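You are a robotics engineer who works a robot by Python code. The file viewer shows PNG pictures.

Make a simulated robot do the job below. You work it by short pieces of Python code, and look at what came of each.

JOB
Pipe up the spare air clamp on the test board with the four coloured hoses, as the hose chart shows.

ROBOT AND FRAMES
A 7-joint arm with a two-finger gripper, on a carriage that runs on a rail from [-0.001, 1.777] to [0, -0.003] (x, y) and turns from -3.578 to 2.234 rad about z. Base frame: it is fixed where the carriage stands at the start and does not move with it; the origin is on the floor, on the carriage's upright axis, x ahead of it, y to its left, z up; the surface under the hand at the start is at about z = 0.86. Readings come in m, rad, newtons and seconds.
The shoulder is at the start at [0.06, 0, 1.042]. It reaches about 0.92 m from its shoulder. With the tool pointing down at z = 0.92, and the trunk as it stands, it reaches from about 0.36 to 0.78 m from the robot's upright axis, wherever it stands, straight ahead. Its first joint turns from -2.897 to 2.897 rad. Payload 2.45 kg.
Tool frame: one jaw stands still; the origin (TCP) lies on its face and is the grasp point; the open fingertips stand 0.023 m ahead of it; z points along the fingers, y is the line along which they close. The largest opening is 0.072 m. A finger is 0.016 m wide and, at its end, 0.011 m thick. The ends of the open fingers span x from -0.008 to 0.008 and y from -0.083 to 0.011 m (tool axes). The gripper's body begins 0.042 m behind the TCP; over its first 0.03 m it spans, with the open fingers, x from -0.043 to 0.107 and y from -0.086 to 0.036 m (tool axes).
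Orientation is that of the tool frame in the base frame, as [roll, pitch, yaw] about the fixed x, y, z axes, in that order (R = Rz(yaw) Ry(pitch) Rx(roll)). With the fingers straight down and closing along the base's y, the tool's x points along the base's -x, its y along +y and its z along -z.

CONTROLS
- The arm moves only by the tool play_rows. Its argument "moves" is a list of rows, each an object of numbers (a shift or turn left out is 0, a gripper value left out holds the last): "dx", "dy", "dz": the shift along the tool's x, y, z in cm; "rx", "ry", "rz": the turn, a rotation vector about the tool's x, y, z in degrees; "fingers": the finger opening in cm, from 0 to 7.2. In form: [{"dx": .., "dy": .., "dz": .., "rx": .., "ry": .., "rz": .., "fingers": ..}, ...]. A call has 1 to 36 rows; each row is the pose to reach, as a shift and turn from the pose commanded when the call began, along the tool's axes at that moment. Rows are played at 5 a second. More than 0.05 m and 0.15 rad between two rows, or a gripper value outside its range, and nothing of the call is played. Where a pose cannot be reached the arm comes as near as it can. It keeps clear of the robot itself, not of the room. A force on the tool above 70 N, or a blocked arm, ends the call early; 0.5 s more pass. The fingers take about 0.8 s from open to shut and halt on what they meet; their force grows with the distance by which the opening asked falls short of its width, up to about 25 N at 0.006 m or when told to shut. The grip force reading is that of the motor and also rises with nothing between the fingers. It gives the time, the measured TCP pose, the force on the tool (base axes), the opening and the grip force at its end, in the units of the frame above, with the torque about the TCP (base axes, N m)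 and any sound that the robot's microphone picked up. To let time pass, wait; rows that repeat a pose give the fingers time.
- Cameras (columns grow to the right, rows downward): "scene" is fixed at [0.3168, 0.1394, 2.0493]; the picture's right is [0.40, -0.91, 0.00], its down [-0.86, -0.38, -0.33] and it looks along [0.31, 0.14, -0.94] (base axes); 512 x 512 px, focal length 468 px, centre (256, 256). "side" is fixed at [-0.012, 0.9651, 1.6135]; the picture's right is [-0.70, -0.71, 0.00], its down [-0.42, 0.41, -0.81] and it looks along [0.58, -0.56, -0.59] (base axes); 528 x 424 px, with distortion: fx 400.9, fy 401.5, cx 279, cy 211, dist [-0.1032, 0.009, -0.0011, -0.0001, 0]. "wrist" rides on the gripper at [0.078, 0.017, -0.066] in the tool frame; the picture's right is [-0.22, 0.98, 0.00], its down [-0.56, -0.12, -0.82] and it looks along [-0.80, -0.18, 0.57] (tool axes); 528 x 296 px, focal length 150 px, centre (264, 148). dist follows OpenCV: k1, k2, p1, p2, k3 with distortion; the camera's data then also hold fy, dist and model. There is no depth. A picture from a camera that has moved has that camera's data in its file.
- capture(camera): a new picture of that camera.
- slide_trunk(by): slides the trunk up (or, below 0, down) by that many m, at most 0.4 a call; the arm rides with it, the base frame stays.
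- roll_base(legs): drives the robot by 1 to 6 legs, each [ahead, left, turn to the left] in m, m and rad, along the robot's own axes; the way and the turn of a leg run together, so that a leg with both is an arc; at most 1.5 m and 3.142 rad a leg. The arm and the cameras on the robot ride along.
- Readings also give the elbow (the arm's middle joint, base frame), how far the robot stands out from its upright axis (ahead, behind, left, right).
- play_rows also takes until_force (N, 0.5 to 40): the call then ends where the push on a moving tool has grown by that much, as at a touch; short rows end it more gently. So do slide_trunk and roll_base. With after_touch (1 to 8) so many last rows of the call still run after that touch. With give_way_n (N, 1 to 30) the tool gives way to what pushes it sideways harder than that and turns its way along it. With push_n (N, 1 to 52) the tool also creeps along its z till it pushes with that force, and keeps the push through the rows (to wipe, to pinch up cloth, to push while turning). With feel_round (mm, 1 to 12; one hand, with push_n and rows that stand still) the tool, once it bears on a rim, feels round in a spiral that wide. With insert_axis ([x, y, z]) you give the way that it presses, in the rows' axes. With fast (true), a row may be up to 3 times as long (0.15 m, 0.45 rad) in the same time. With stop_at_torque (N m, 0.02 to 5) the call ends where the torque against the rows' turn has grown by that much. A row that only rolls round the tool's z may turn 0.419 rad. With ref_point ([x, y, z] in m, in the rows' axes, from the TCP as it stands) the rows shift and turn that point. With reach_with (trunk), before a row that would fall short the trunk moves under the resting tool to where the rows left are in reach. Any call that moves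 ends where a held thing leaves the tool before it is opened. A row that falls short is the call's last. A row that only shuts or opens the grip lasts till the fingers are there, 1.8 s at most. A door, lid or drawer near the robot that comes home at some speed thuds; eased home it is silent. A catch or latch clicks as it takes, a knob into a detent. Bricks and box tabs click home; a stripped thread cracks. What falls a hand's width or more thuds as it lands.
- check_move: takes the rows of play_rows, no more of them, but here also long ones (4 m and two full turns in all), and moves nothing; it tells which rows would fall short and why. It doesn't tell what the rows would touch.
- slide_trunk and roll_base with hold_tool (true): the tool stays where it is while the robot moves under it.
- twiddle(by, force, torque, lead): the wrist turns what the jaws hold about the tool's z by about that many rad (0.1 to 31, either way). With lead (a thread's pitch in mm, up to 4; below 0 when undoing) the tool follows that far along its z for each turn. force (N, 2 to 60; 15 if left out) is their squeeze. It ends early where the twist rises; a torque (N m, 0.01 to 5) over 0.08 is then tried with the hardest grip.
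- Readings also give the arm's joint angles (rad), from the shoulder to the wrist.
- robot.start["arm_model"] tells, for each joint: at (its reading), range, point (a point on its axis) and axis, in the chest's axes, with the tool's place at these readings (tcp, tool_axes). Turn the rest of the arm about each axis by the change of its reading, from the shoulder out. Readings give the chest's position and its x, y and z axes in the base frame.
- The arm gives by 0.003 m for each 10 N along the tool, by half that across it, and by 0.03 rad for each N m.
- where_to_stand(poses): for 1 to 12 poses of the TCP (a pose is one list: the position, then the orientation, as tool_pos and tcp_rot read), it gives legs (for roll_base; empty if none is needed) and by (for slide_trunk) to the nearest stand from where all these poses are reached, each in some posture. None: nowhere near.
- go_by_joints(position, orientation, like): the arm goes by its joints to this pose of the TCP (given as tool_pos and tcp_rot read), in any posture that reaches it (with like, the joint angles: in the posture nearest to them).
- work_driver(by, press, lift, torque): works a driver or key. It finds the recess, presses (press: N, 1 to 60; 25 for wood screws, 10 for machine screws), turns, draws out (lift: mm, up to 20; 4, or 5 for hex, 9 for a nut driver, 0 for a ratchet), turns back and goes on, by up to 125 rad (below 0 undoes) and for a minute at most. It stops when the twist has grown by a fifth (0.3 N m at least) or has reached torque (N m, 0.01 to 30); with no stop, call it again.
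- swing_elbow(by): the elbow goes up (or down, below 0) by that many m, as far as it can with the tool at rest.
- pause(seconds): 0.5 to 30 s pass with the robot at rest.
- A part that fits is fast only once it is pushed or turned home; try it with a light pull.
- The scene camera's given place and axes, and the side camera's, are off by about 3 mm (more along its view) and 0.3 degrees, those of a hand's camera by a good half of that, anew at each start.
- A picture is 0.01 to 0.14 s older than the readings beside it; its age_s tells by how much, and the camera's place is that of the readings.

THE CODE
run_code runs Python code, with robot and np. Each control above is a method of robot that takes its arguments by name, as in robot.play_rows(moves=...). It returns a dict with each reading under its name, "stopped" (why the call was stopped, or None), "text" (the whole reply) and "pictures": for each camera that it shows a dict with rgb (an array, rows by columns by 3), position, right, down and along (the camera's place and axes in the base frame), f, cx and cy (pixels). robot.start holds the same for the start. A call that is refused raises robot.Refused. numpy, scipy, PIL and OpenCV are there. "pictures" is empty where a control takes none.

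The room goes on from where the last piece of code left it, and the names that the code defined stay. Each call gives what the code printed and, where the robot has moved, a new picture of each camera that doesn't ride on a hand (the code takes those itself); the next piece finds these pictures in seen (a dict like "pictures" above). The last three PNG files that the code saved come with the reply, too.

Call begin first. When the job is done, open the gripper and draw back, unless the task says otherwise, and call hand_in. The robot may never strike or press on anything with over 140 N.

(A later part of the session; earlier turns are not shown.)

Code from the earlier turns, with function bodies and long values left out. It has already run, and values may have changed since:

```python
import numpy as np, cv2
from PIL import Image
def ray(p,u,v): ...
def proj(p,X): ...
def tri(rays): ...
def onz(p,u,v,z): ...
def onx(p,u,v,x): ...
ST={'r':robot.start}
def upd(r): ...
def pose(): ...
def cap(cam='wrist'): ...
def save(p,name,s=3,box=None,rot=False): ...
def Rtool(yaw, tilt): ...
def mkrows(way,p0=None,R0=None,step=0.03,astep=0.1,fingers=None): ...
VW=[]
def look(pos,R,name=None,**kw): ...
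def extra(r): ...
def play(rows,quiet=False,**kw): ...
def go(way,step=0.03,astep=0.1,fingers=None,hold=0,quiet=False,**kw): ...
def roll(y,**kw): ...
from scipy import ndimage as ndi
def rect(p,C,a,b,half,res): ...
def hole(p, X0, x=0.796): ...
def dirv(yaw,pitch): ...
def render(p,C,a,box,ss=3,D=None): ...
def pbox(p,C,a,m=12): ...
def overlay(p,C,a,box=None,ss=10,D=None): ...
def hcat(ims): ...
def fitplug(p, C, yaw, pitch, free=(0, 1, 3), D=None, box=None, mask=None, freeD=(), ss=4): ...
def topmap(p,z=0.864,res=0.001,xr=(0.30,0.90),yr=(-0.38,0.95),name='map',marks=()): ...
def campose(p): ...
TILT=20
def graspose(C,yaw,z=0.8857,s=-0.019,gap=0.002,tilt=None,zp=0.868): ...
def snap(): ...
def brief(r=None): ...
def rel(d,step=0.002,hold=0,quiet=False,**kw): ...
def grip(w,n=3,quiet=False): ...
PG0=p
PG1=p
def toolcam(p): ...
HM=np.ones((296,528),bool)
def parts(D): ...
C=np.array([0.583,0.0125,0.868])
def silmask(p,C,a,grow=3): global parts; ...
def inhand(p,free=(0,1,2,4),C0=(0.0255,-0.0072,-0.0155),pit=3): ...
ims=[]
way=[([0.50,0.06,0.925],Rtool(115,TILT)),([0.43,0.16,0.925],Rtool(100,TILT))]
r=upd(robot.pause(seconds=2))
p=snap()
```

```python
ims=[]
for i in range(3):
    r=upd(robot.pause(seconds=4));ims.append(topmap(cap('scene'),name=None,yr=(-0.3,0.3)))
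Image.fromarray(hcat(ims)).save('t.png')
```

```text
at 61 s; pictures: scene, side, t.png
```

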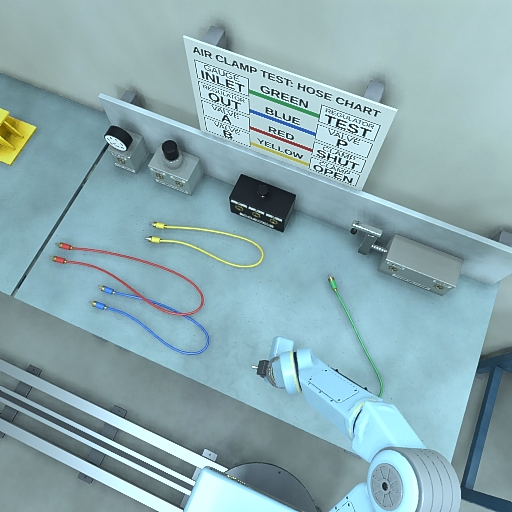

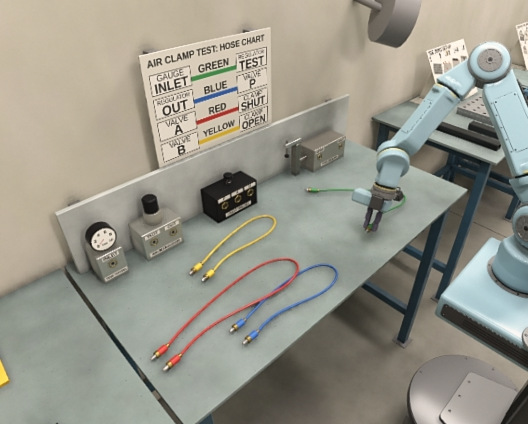

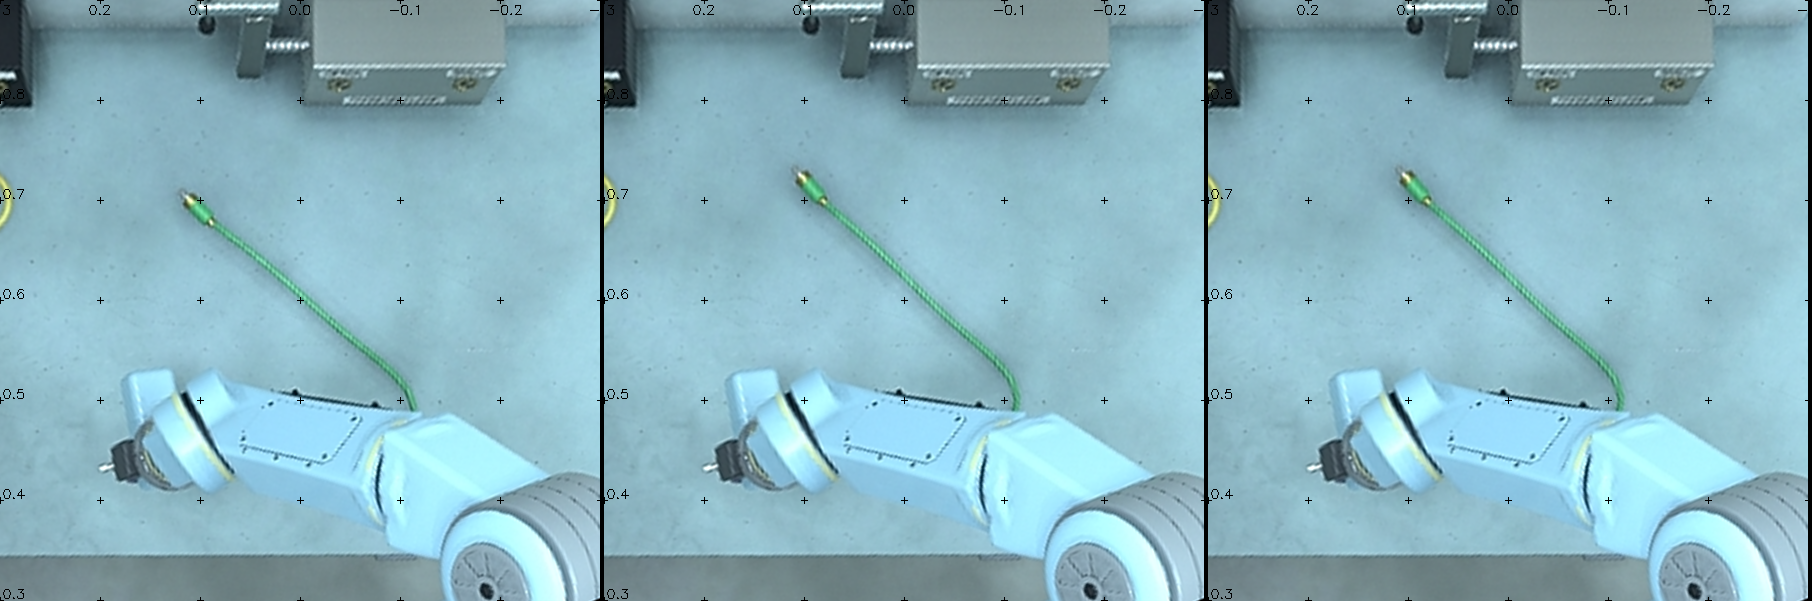

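```python
way=[([0.45,0.225,0.915],Rtool(95,TILT)),([0.45,0.225,0.895],Rtool(95,TILT))]
go(way,step=0.008,quiet=True)
rel([0,0,-0.011],step=0.001,until_force=2.5)
grip(2.4)
rel([-0.002,0,0.06],step=0.01)
save(snap(),'a1',2)
topmap(cap('scene'))
```

```text
t 66.9 pos [0.451  0.2246 0.8846] rot [ 3.141  0.353 -1.487] F [0.1, -0.7, 0.6] T [-0.01, -0.02, 0.0] w 0.0135 gf 24.4 stop None
   q [0.157, 0.782, 0.721, 2.126, -0.602, 0.349, -0.878] elbow [0.368, -0.0209, 1.313] base [0.0002, 0.0022, 0.008] chestz 1.0418
t 67.8 pos [0.4509 0.2247 0.8846] rot [ 3.141  0.353 -1.487] F [-1.0, 0.4, -0.3] T [-0.04, 0.0, 0.02] w 0.0235 gf 0.1 stop None
   q [0.157, 0.782, 0.721, 2.126, -0.602, 0.349, -0.878] elbow [0.368, -0.0209, 1.313] base [0.0002, 0.0022, 0.008] chestz 1.0418
   >> mean force: [-0.2, -0.08, 0.0]
t 69.7 pos [0.4477 0.2243 0.9438] rot [ 3.141  0.351 -1.487] F [0.0, -0.7, -1.1] T [-0.01, -0.02, -0.01] w 0.0235 gf 0.0 stop None
   q [0.26, 0.686, 0.867, 2.112, -0.555, 0.51, -0.958] elbow [0.3366, -0.0413, 1.3383] base [0.0002, 0.0022, 0.008] chestz 1.0418
at 70 s; pictures: scene, side, a1.png, map.png
```

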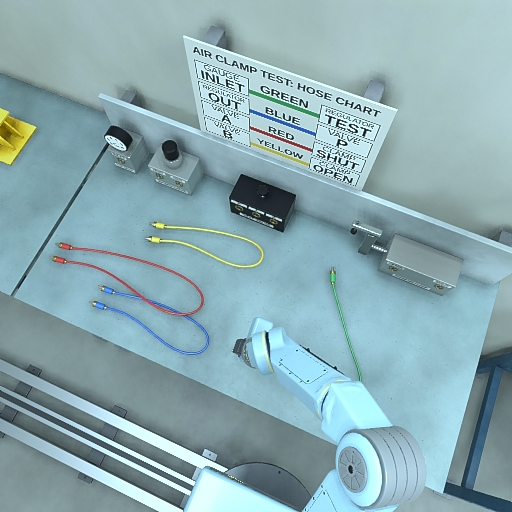

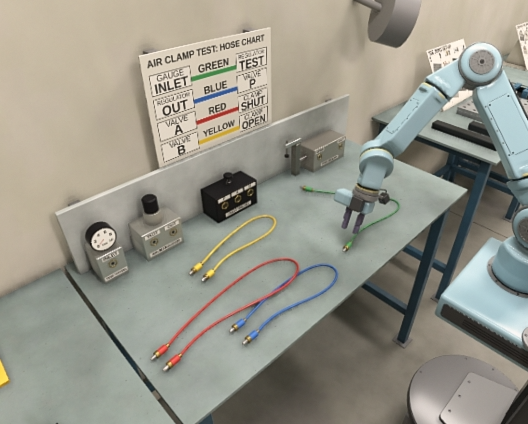

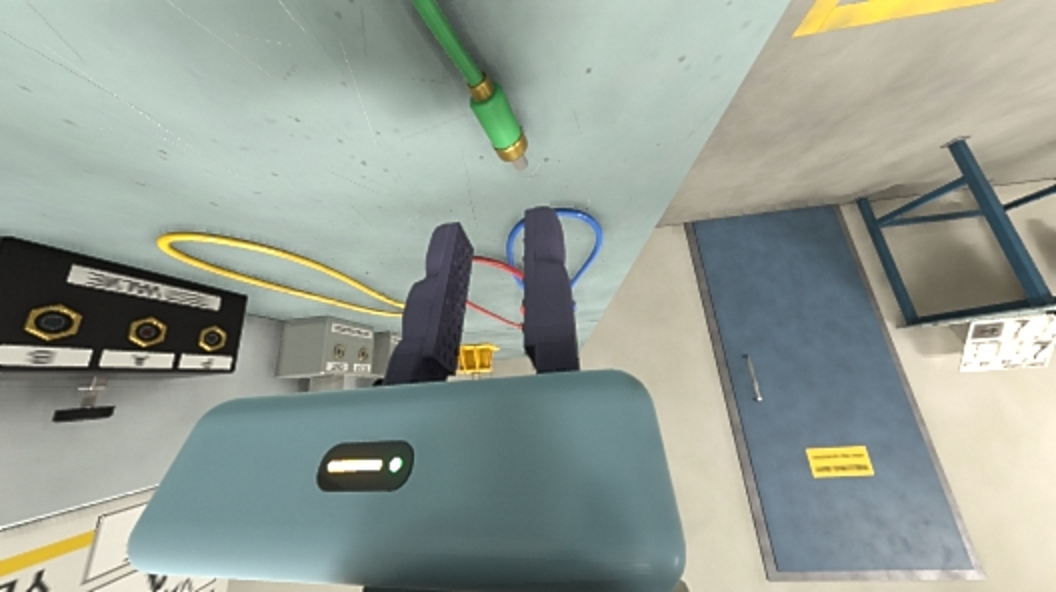

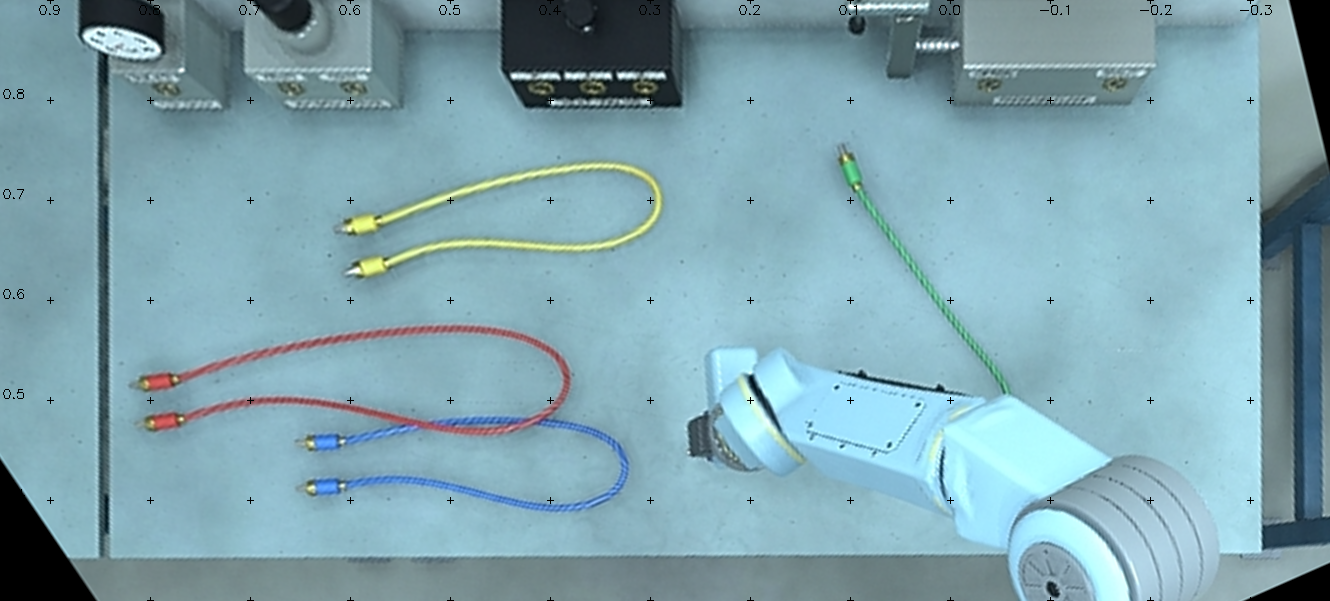

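```python
PICS=[]
def locate(C,yaw,name='t',pit=4):
    p=snap();PICS.append(p);c=np.array([C[0],C[1],0.8693]);y=yaw
    c,y,t,D,e=fitplug(p,c,y,pit)
    c,y,t,D,e=fitplug(p,c,y,pit,mask=silmask(p,c,dirv(y,pit),4))
    print('plug',c,round(y,1),round(e,2))
    big=np.array(Image.fromarray(p['rgb']).resize((1056,592),Image.BICUBIC))
    Image.fromarray(hcat([big,overlay(p,c,dirv(y,pit),ss=8)])).save(name+'.png')
    return c,y
def hover(C,yaw,h=0.04,via=(),fingers=2.6,step=0.03,**kw):
    P,R=graspose([C[0],C[1],0.868],yaw,**kw)
    way=list(via)+[(P+[0,0,h],R)]
    go(way,fingers=fingers,step=step,astep=0.12,hold=1)
hover([0.745,0.105],17,via=[([0.6,0.15,0.97],Rtool(55,TILT))])
c,y=locate([0.745,0.105],17)
```

```text
t 72.6 pos [0.7157 0.1055 0.9288] rot [ 3.141  0.35  -2.842] F [-1.1, 0.0, 0.8] T [0.06, 0.03, 0.02] w 0.0254 gf 0.1 stop None
   q [0.0, 0.869, 0.241, 1.421, -0.41, 0.614, -0.127] elbow [0.3966, 0.0137, 1.277] base [0.0002, 0.0022, 0.008] chestz 1.0429
plug [0.7452 0.1057 0.8693] 22.4 0.93
at 73 s; pictures: scene, side, t.png
```

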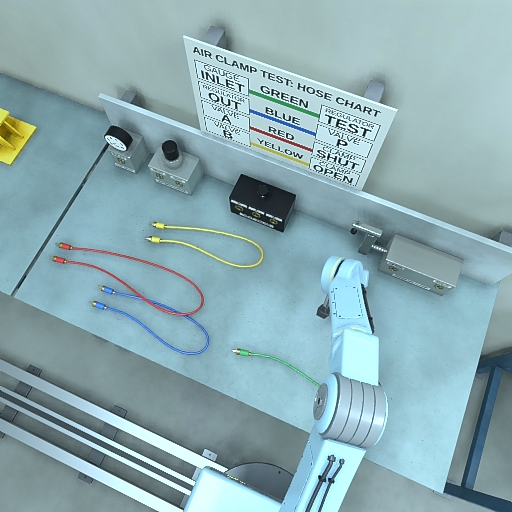

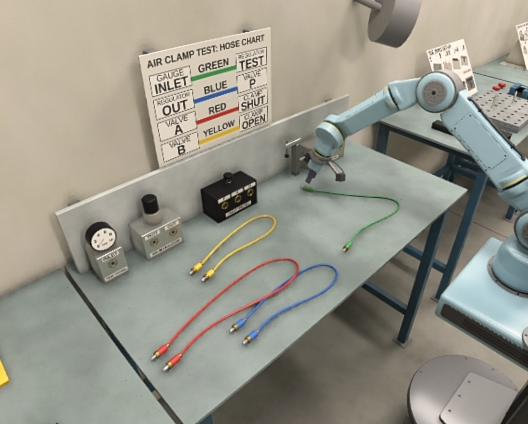

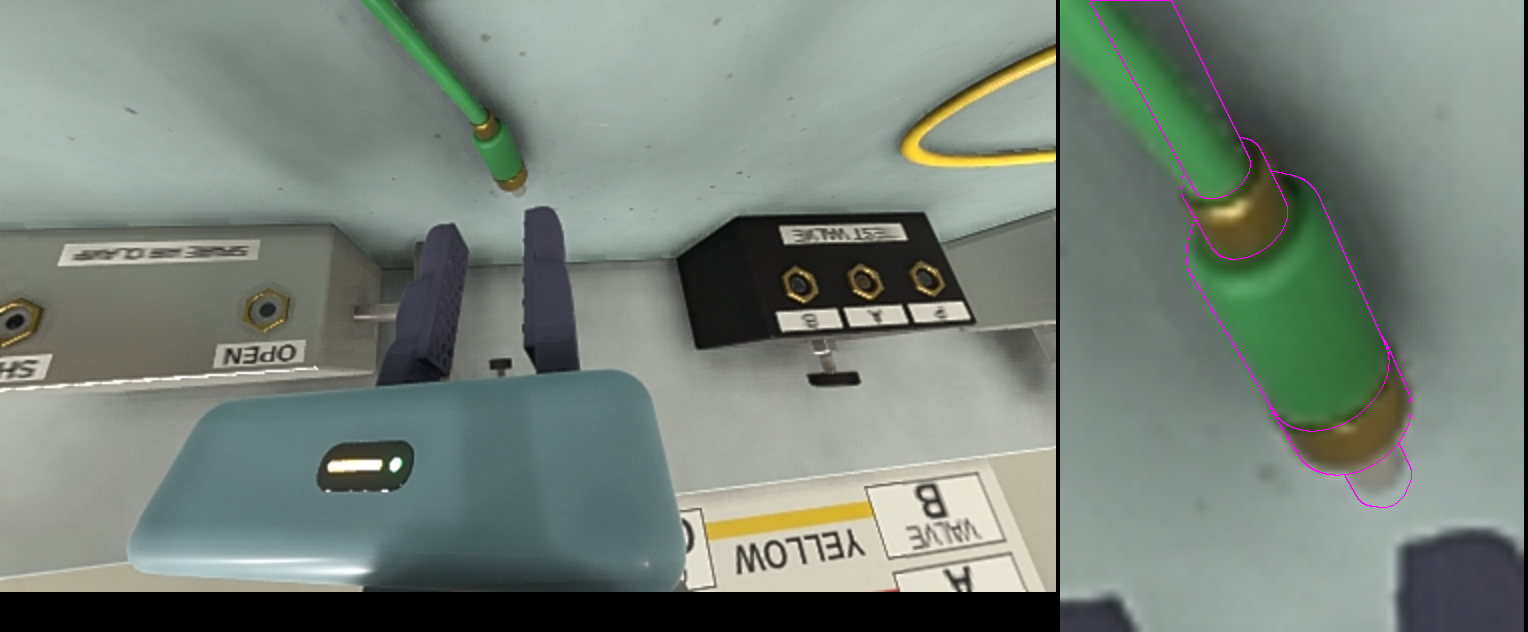

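```python
def pick(c,y,lift=0.04,**kw):
    P,R=graspose(c,y,**kw)
    P0,R0=pose()
    go([(np.array([P[0],P[1],max(0.912,min(P0[2],0.93))]),R),(P+[0,0,0.006],R)],step=0.008,quiet=True)
    r=rel([0,0,-0.011],step=0.001,until_force=2.5,quiet=True)
    p=snap();PICS.append(p);print('down at',pose()[0])
    if pose()[0][2]>0.889: print('TOO HIGH');return None
    grip(0,quiet=True);p0=snap();print('width',ST['r']['gripper_width'])
    rel([0,0,lift],step=0.008,quiet=True);p1=snap();PICS.append(p1)
    h=inhand(p1,(1,2,4));h2=inhand(p1);print('inhand',h[:4],h2[:4],'w',ST['r']['gripper_width'])
    crop=lambda q:np.array(Image.fromarray(q['rgb']).crop((220,87,285,152)).resize((650,650),Image.BICUBIC))
    Image.fromarray(hcat([crop(p),h2[4]])).save('h.png')
    return h2
pick(c,y,lift=0.025)
go([([0.63,0.19,0.912],Rtool(50,TILT)),([0.51,0.218,0.912],Rtool(80,TILT))],step=0.008)
topmap(cap('scene'))
```

```text
t 76.4 pos [0.7204 0.1033 0.8838] rot [-3.14   0.352 -2.759] F [-0.6, 0.5, 0.5] T [-0.01, -0.02, -0.02] w 0.0254 gf 0.1 stop stopped in row 9: the force on the tool changed by as much as was asked; the commanded pose now lies on the row's line, as far along as the tool got
   q [0.028, 0.948, 0.271, 1.414, -0.417, 0.545, -0.194] elbow [0.4134, 0.0054, 1.2473] base [0.0002, 0.0022, 0.008] chestz 1.0429
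   >> stopped in row 9: the force on the tool changed by as much as was asked; the commanded pose now lies on the row's line, as far along as the tool got
down at [0.7205 0.1039 0.8839]
   >> mean force: [0.03, 0.01, -0.03]
width 0.0135
inhand (array([ 0.0255, -0.0078, -0.0179]), np.float64(0.0), np.float64(0.11648487416200082), np.float64(1.0378863701773091)) (array([ 0.0263, -0.008 , -0.0183]), np.float64(0.0), np.float64(0.2696841242810635), np.float64(1.024933471257612)) w 0.0135
t 85.6 pos [0.5111 0.2176 0.9132] rot [ 3.139  0.345 -1.739] F [-0.8, -0.1, -0.3] T [-0.01, 0.0, 0.0] w 0.0135 gf 24.9 stop None
   q [0.173, 0.761, 0.707, 1.983, -0.562, 0.447, -0.766] elbow [0.3628, -0.0234, 1.3142] base [0.0002, 0.0022, 0.008] chestz 1.0429
at 86 s; pictures: scene, side, h.png, map.png
```

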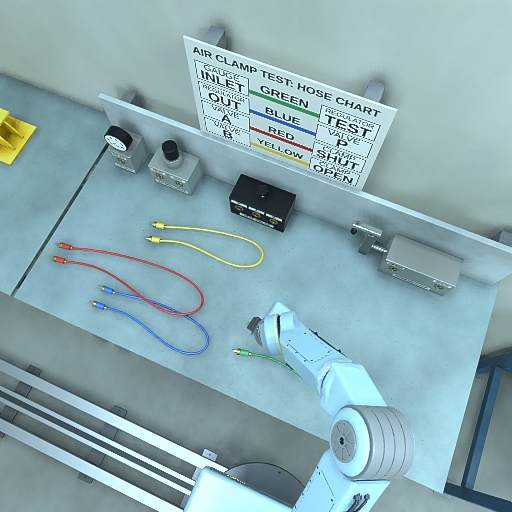

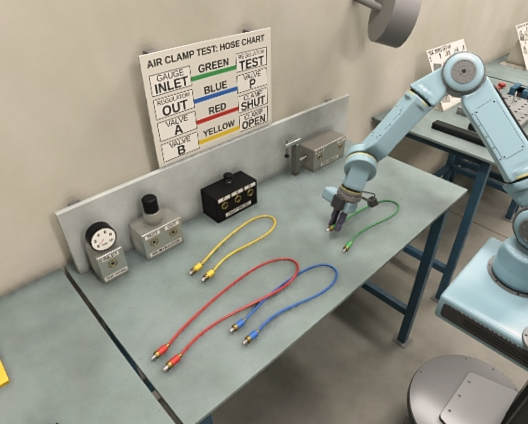

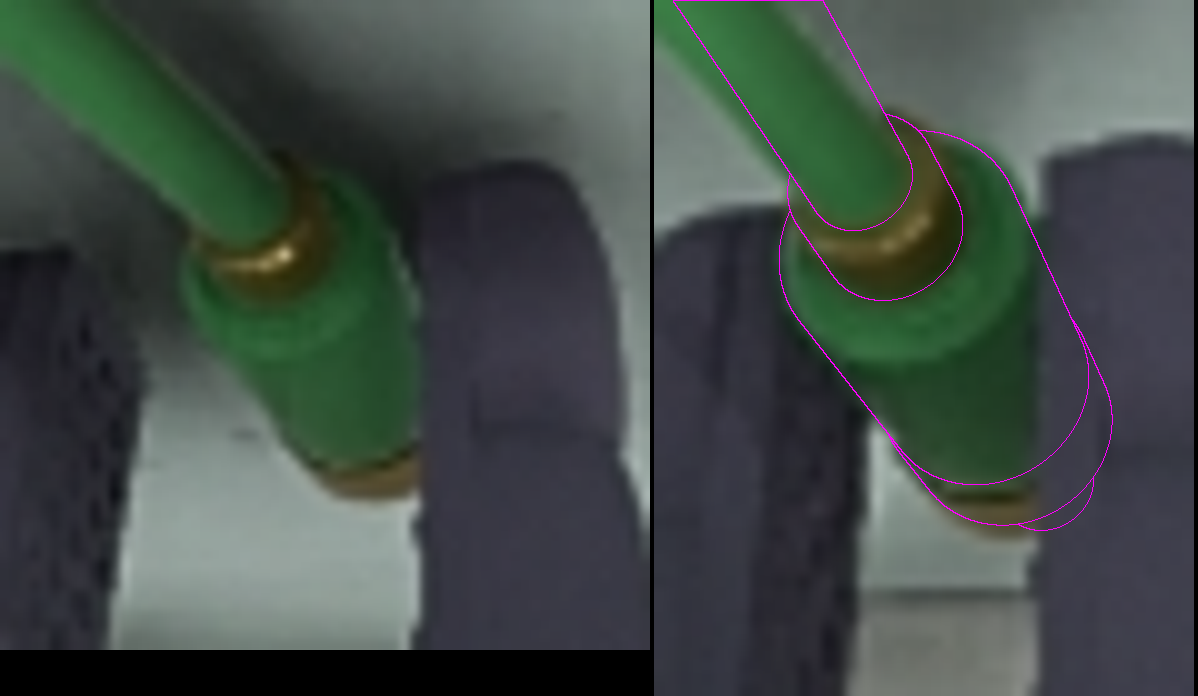

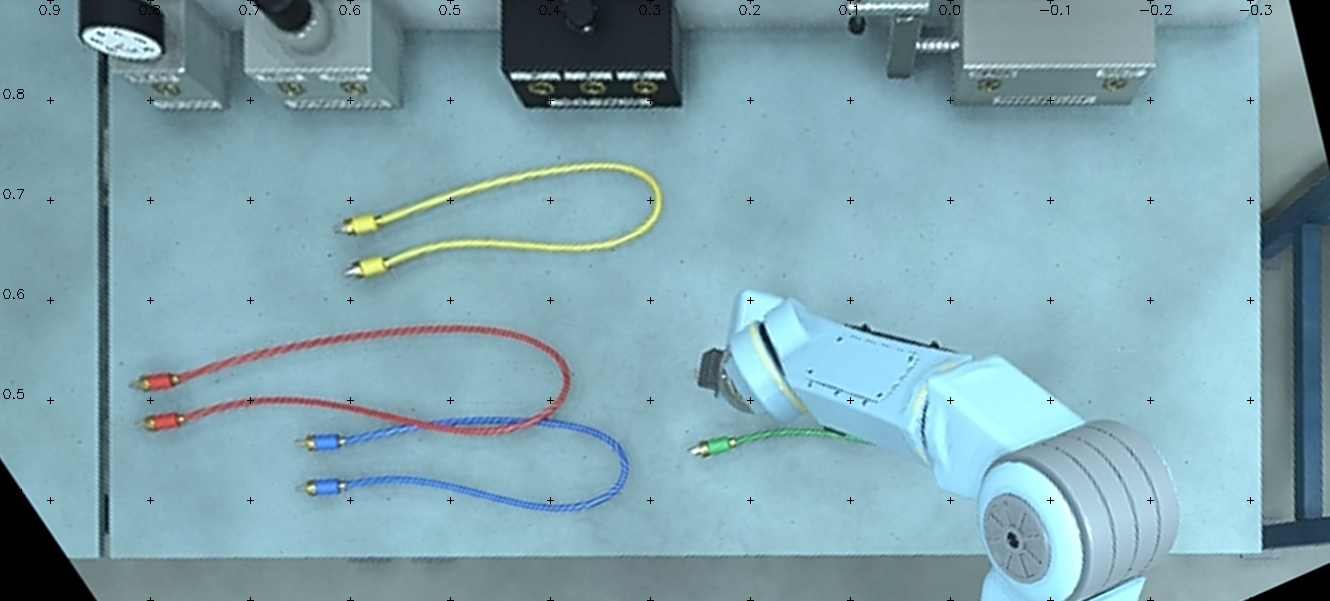

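```python
go(([0.505,0.22,0.895],Rtool(88,TILT)),step=0.008,quiet=True)
rel([0,0,-0.011],step=0.001,until_force=2.5,quiet=True)
grip(2.2,quiet=True)
rel([-0.002,0,0.10],step=0.012,quiet=True)
go(([0.58,0.2,1.0],Rtool(70,TILT)),quiet=True)
roll(0.42)
topmap(cap('scene'))
```

```text
>> mean force: [0.29, 0.29, 2.74]
t 96.7 pos [0.5786 0.619  1.0002] rot [-3.14   0.352 -1.919] F [-0.2, 0.7, -0.4] T [0.03, -0.02, -0.04] w 0.0217 gf 0.1 stop None
   q [0.239, 0.7, 0.761, 1.742, -0.522, 0.74, -0.826] elbow [0.3402, 0.3829, 1.3349] base [-0.0004, 0.4199, 0.008] chestz 1.0431
at 97 s; pictures: scene, side, map.png
```

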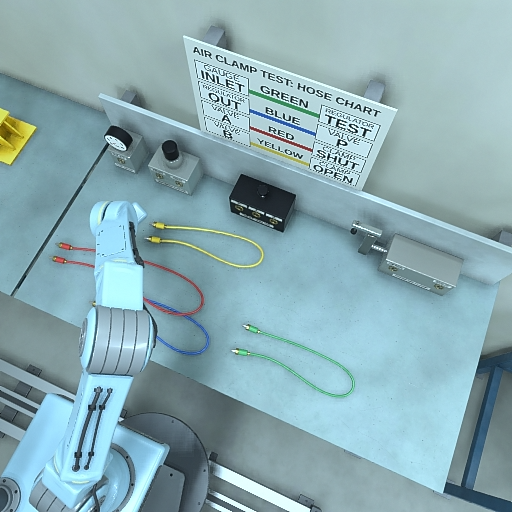

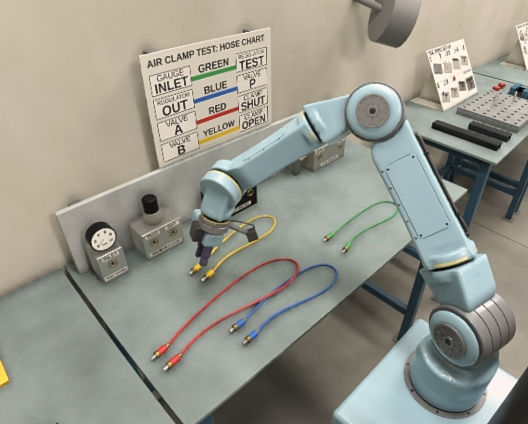

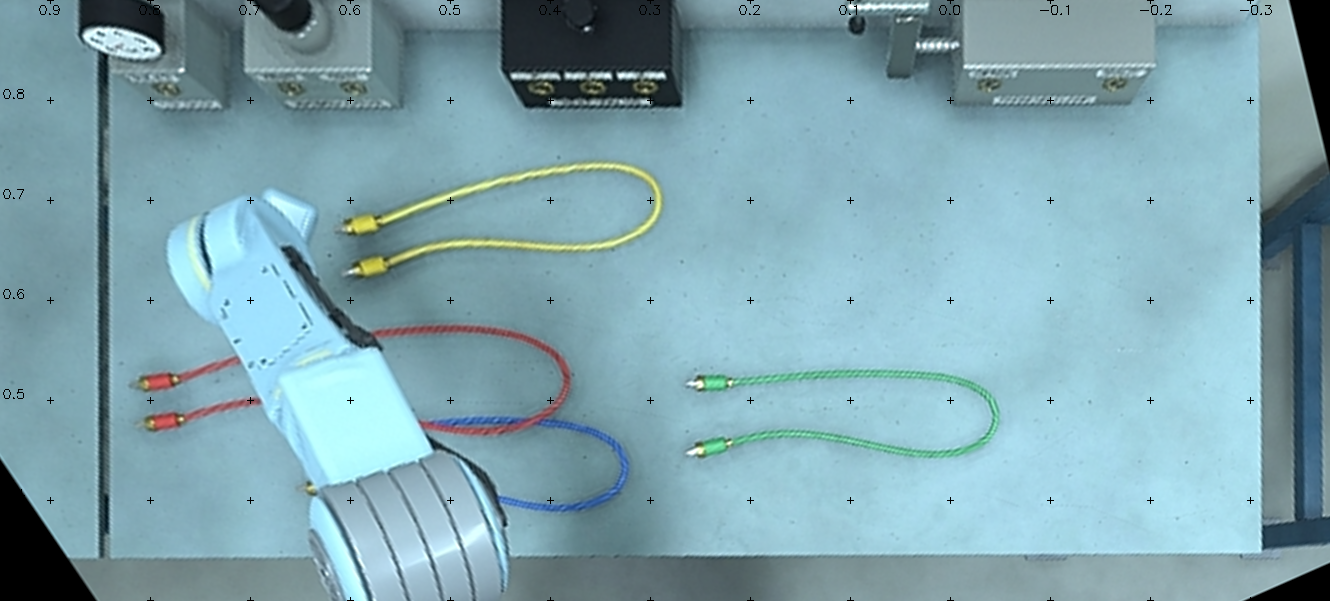

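```python
go(([0.68,0.62,0.97],Rtool(0,TILT)),fingers=7.2,quiet=True)
VG=[]
for i,yy in enumerate((0.61,0.68,0.79)):
    go(([0.725,yy,0.94],Rtool(0,TILT)),quiet=True);p=snap();VG.append(p);save(p,f'a{i+1}',3)
brief()
```

```text
t 102.7 pos [0.7248 0.7913 0.9392] rot [3.138 0.349 3.138] F [0.3, -0.2, -0.2] T [0.04, 0.04, 0.03] w 0.0721 gf 0.0 stop None
   q [-0.548, 1.159, -0.01, 0.712, -0.518, 1.148, 0.332] elbow [0.3897, 0.6239, 1.1677] base [-0.0004, 0.4203, 0.008] chestz 1.0431
at 103 s; pictures: scene, side, a1.png, a2.png, a3.png
```

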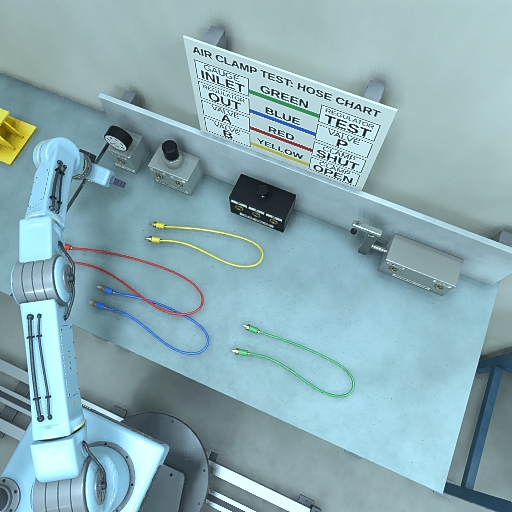

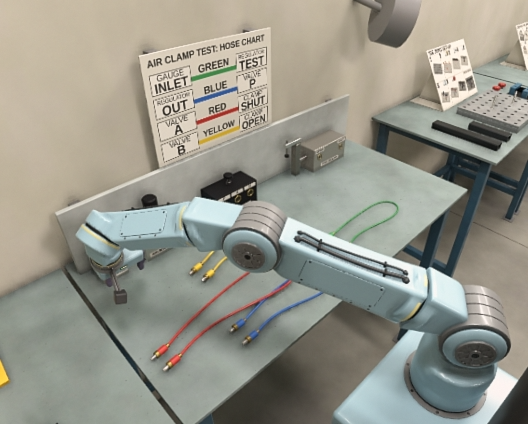

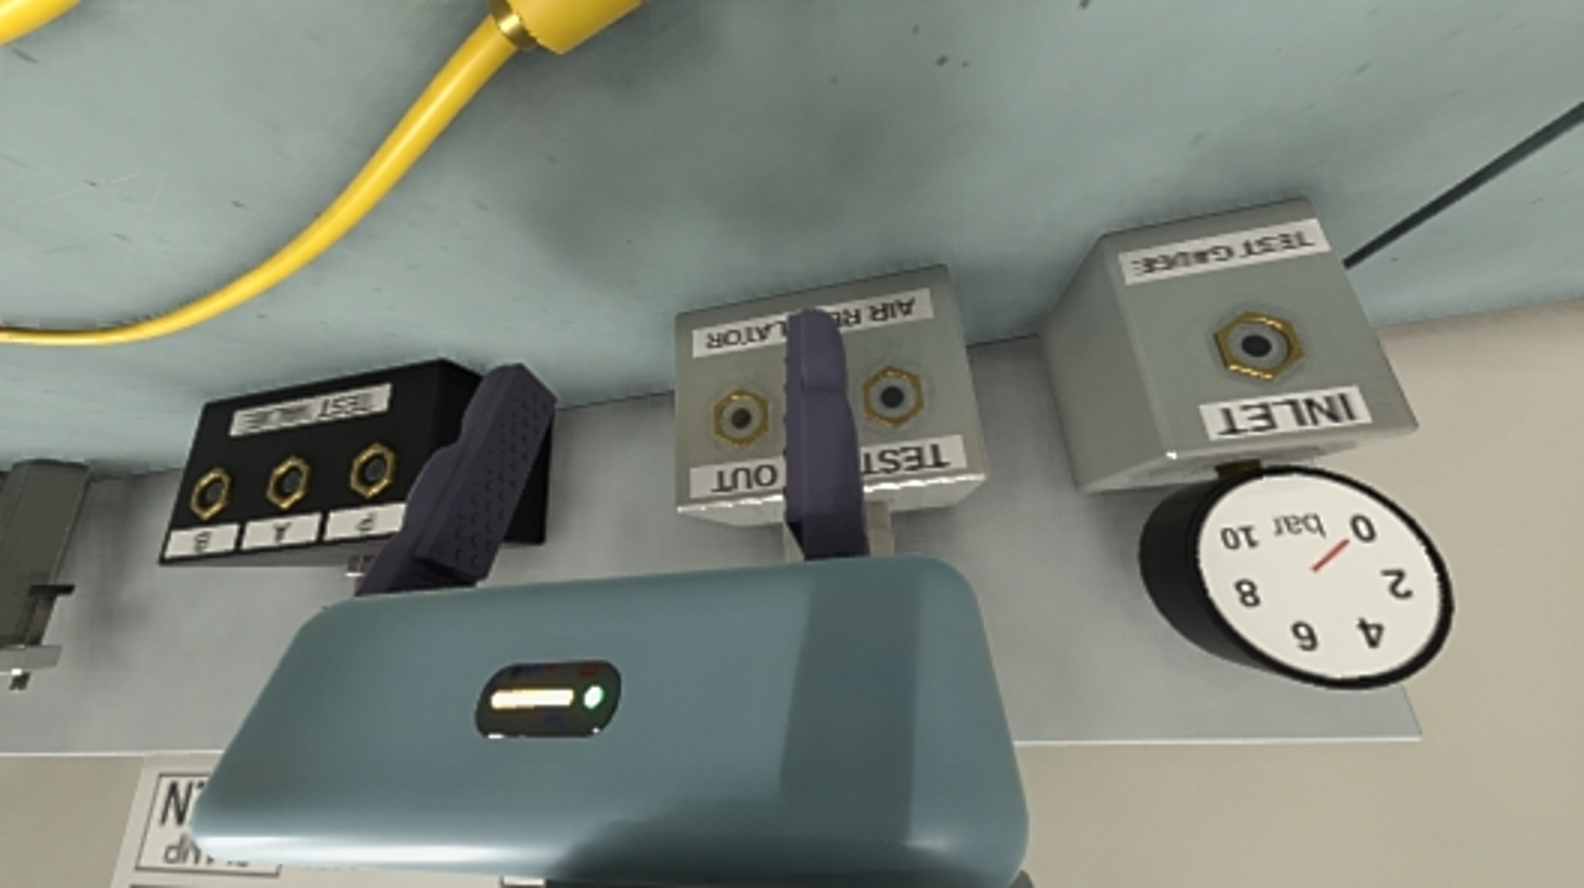

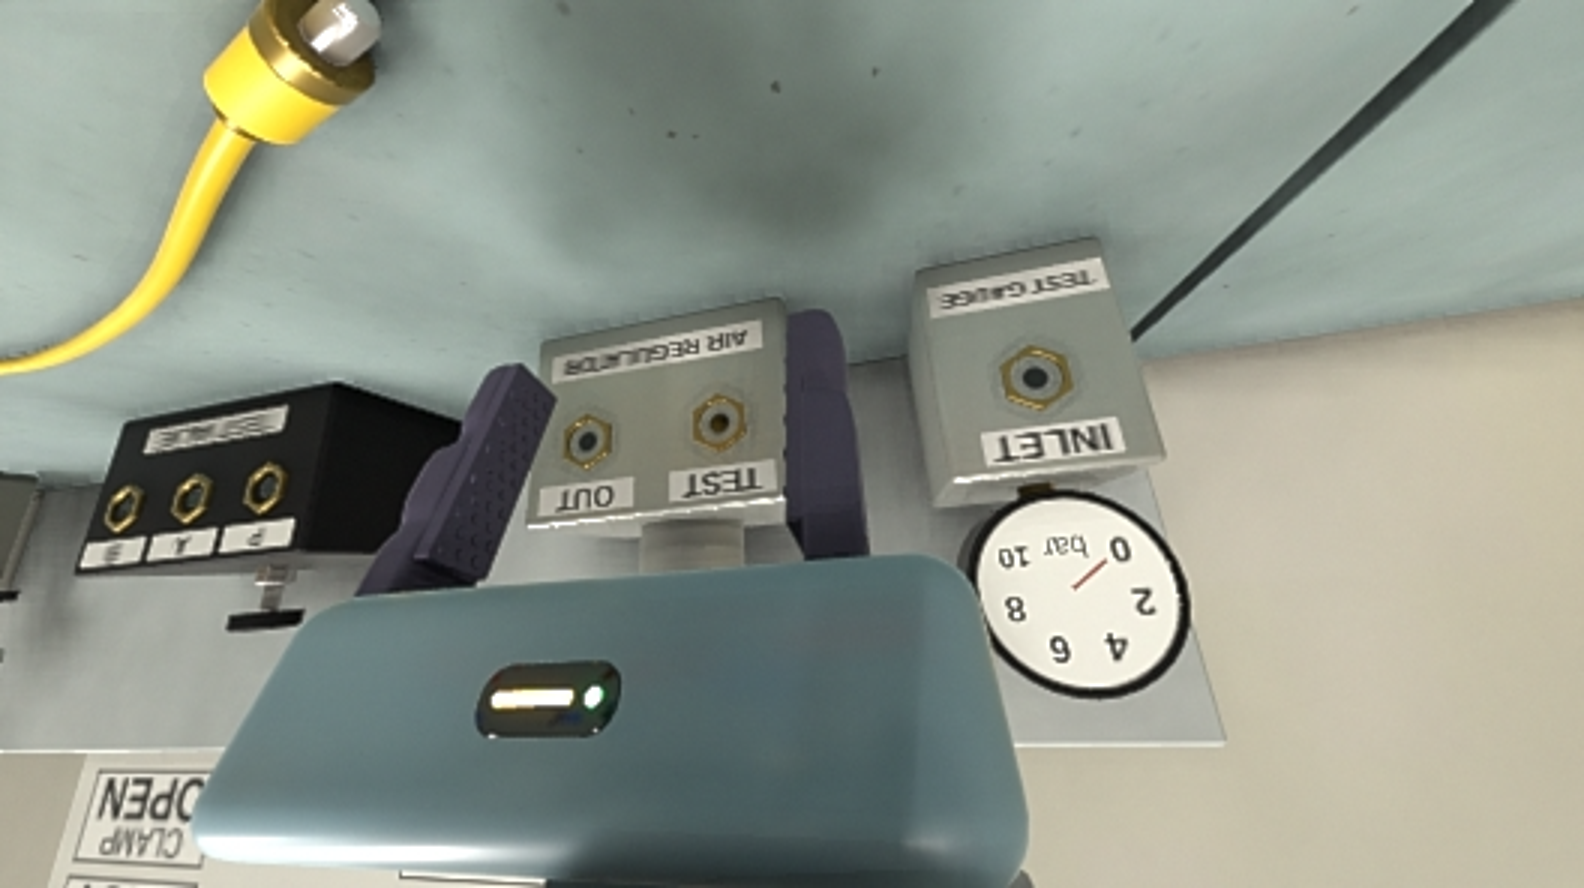

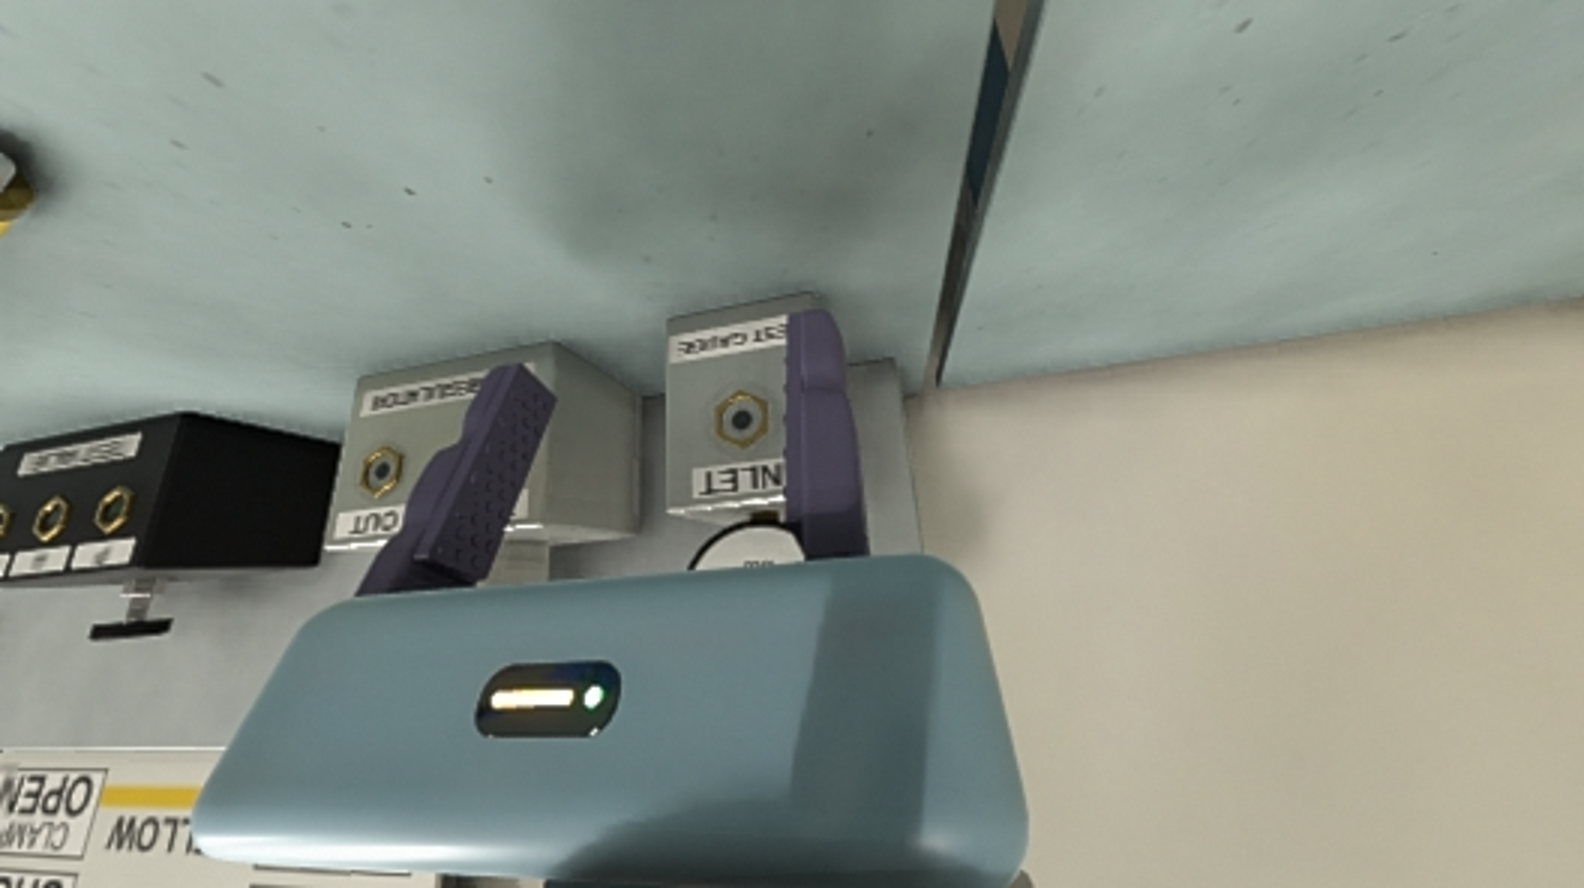

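```python
o2={'INLET':[(0,1256,346),(1,1035,378),(2,742,419)],'TEST':[(0,892,397),(1,720,423)],'OUT':[(0,741,417),(1,589,441),(2,382,470)],'dial':[(0,1314,570),(1,1075,588)],'d8':[(0,1247,594),(1,1016,609)],'gtop':[(0,1172,456),(1,950,478),(2,668,508)],'P':[(0,375,470),(1,267,487),(2,116,508)]}
for k,o in o2.items():
    X,e=tri([ray(VG[i],u/3,v/3) for i,u,v in o]);print(k,X,e*1000)
    if k in('INLET','TEST','OUT'):
        for i,u,v in o: print('    ',hole(VG[i],onx(VG[i],u/3,v/3,0.796)))
PORT={'P':[0.796,0.3977,0.916],'A':[0.796,0.3477,0.916],'B':[0.796,0.2977,0.916],'OUT':[0.796,0.578,0.916],'TEST':[0.796,0.638,0.916],'INLET':[0.796,0.758,0.916],'OPEN':[0.796,-0.0315,0.916],'SHUT':[0.796,-0.1515,0.916]}
hover([0.672,0.603],103,via=[([0.66,0.7,0.98],Rtool(20,TILT))])
c,y=locate([0.672,0.603],103)
```

```text
INLET [0.7948 0.7575 0.9156] [0.4    0.8156 0.7762]
     (array([0.796 , 0.7589, 0.9153]), np.float64(0.019033482247730465))
     (array([0.796 , 0.7574, 0.9159]), np.float64(0.012243271392885295))
     (array([0.796 , 0.7573, 0.9149]), np.float64(0.01597425150073457))
TEST [0.7957 0.6368 0.9156] [0.2279 0.2279]
     (array([0.796 , 0.6368, 0.9153]), np.float64(0.009089791793421361))
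     (array([0.796 , 0.6365, 0.9158]), np.float64(0.03537074136361009))
OUT [0.7963 0.576  0.9145] [0.0962 0.6814 0.7408]
     (array([0.796 , 0.5761, 0.9155]), np.float64(0.020557217023376977))
     (array([0.796 , 0.5759, 0.9156]), np.float64(0.013547212417259494))
     (array([0.796 , 0.5764, 0.9143]), np.float64(0.019345123673739865))
dial [0.8025 0.7566 0.9889] [0.0057 0.0057]
d8 [0.8035 0.7373 0.9947] [0.1742 0.1742]
gtop [0.7967 0.7236 0.9485] [1.3535 1.2536 1.286 ]
P [0.7973 0.3915 0.9141] [0.6879 0.5423 1.116 ]
t 106.8 pos [0.6692 0.5753 0.9284] rot [ 3.141  0.344 -1.346] F [-0.5, 0.3, 0.6] T [0.01, -0.02, 0.0] w 0.0259 gf 0.3 stop None
   q [0.243, 1.054, 0.784, 1.281, -0.698, 1.173, -1.684] elbow [0.4216, 0.361, 1.2157] base [-0.0004, 0.4204, 0.008] chestz 1.0427
plug [0.6762 0.6025 0.8693] 104.0 1.51
at 107 s; pictures: scene, side, t.png
```

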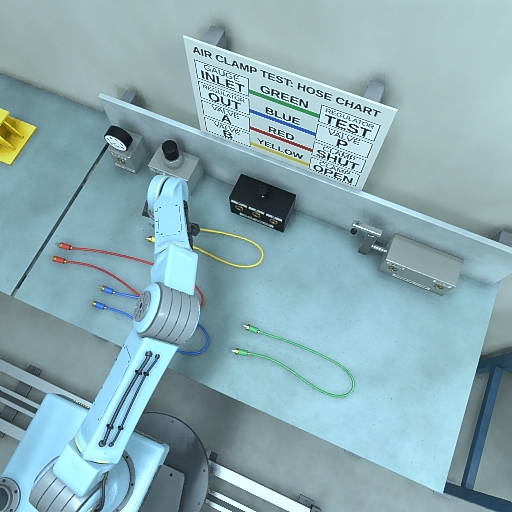

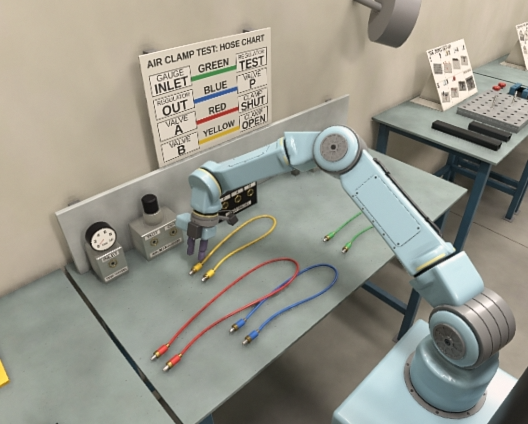

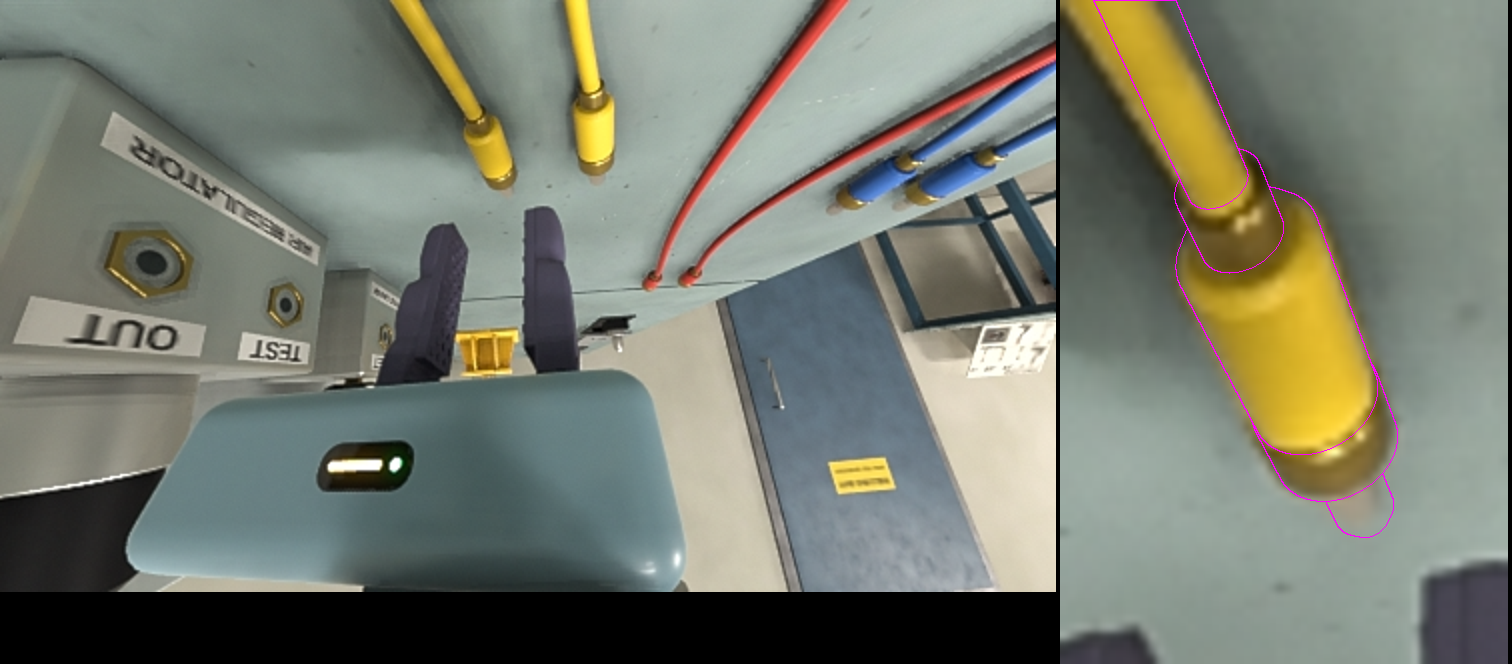

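```python
h=pick(c,y,lift=0.04)
```

```text
t 110.9 pos [0.673  0.5749 0.8842] rot [-3.141  0.345 -1.328] F [-0.5, 1.1, 0.7] T [0.0, -0.01, 0.02] w 0.0259 gf 0.0 stop stopped in row 11: the force on the tool changed by as much as was asked; the commanded pose now lies on the row's line, as far along as the tool got
   q [0.229, 1.124, 0.761, 1.267, -0.707, 1.117, -1.693] elbow [0.4353, 0.3633, 1.1903] base [-0.0004, 0.4204, 0.008] chestz 1.0426
   >> stopped in row 11: the force on the tool changed by as much as was asked; the commanded pose now lies on the row's line, as far along as the tool got
down at [0.6729 0.5763 0.8845]
   >> mean force: [-0.09, 0.07, 0.26]
width 0.0138
inhand (array([ 0.0255, -0.007 , -0.0174]), np.float64(0.0), np.float64(-1.8412883965644018), np.float64(1.0238487550979543)) (array([ 0.0268, -0.0075, -0.0183]), np.float64(0.0), np.float64(-1.8698658626959708), np.float64(1.0267284909084664)) w 0.0138
at 114 s; pictures: scene, side, h.png
```

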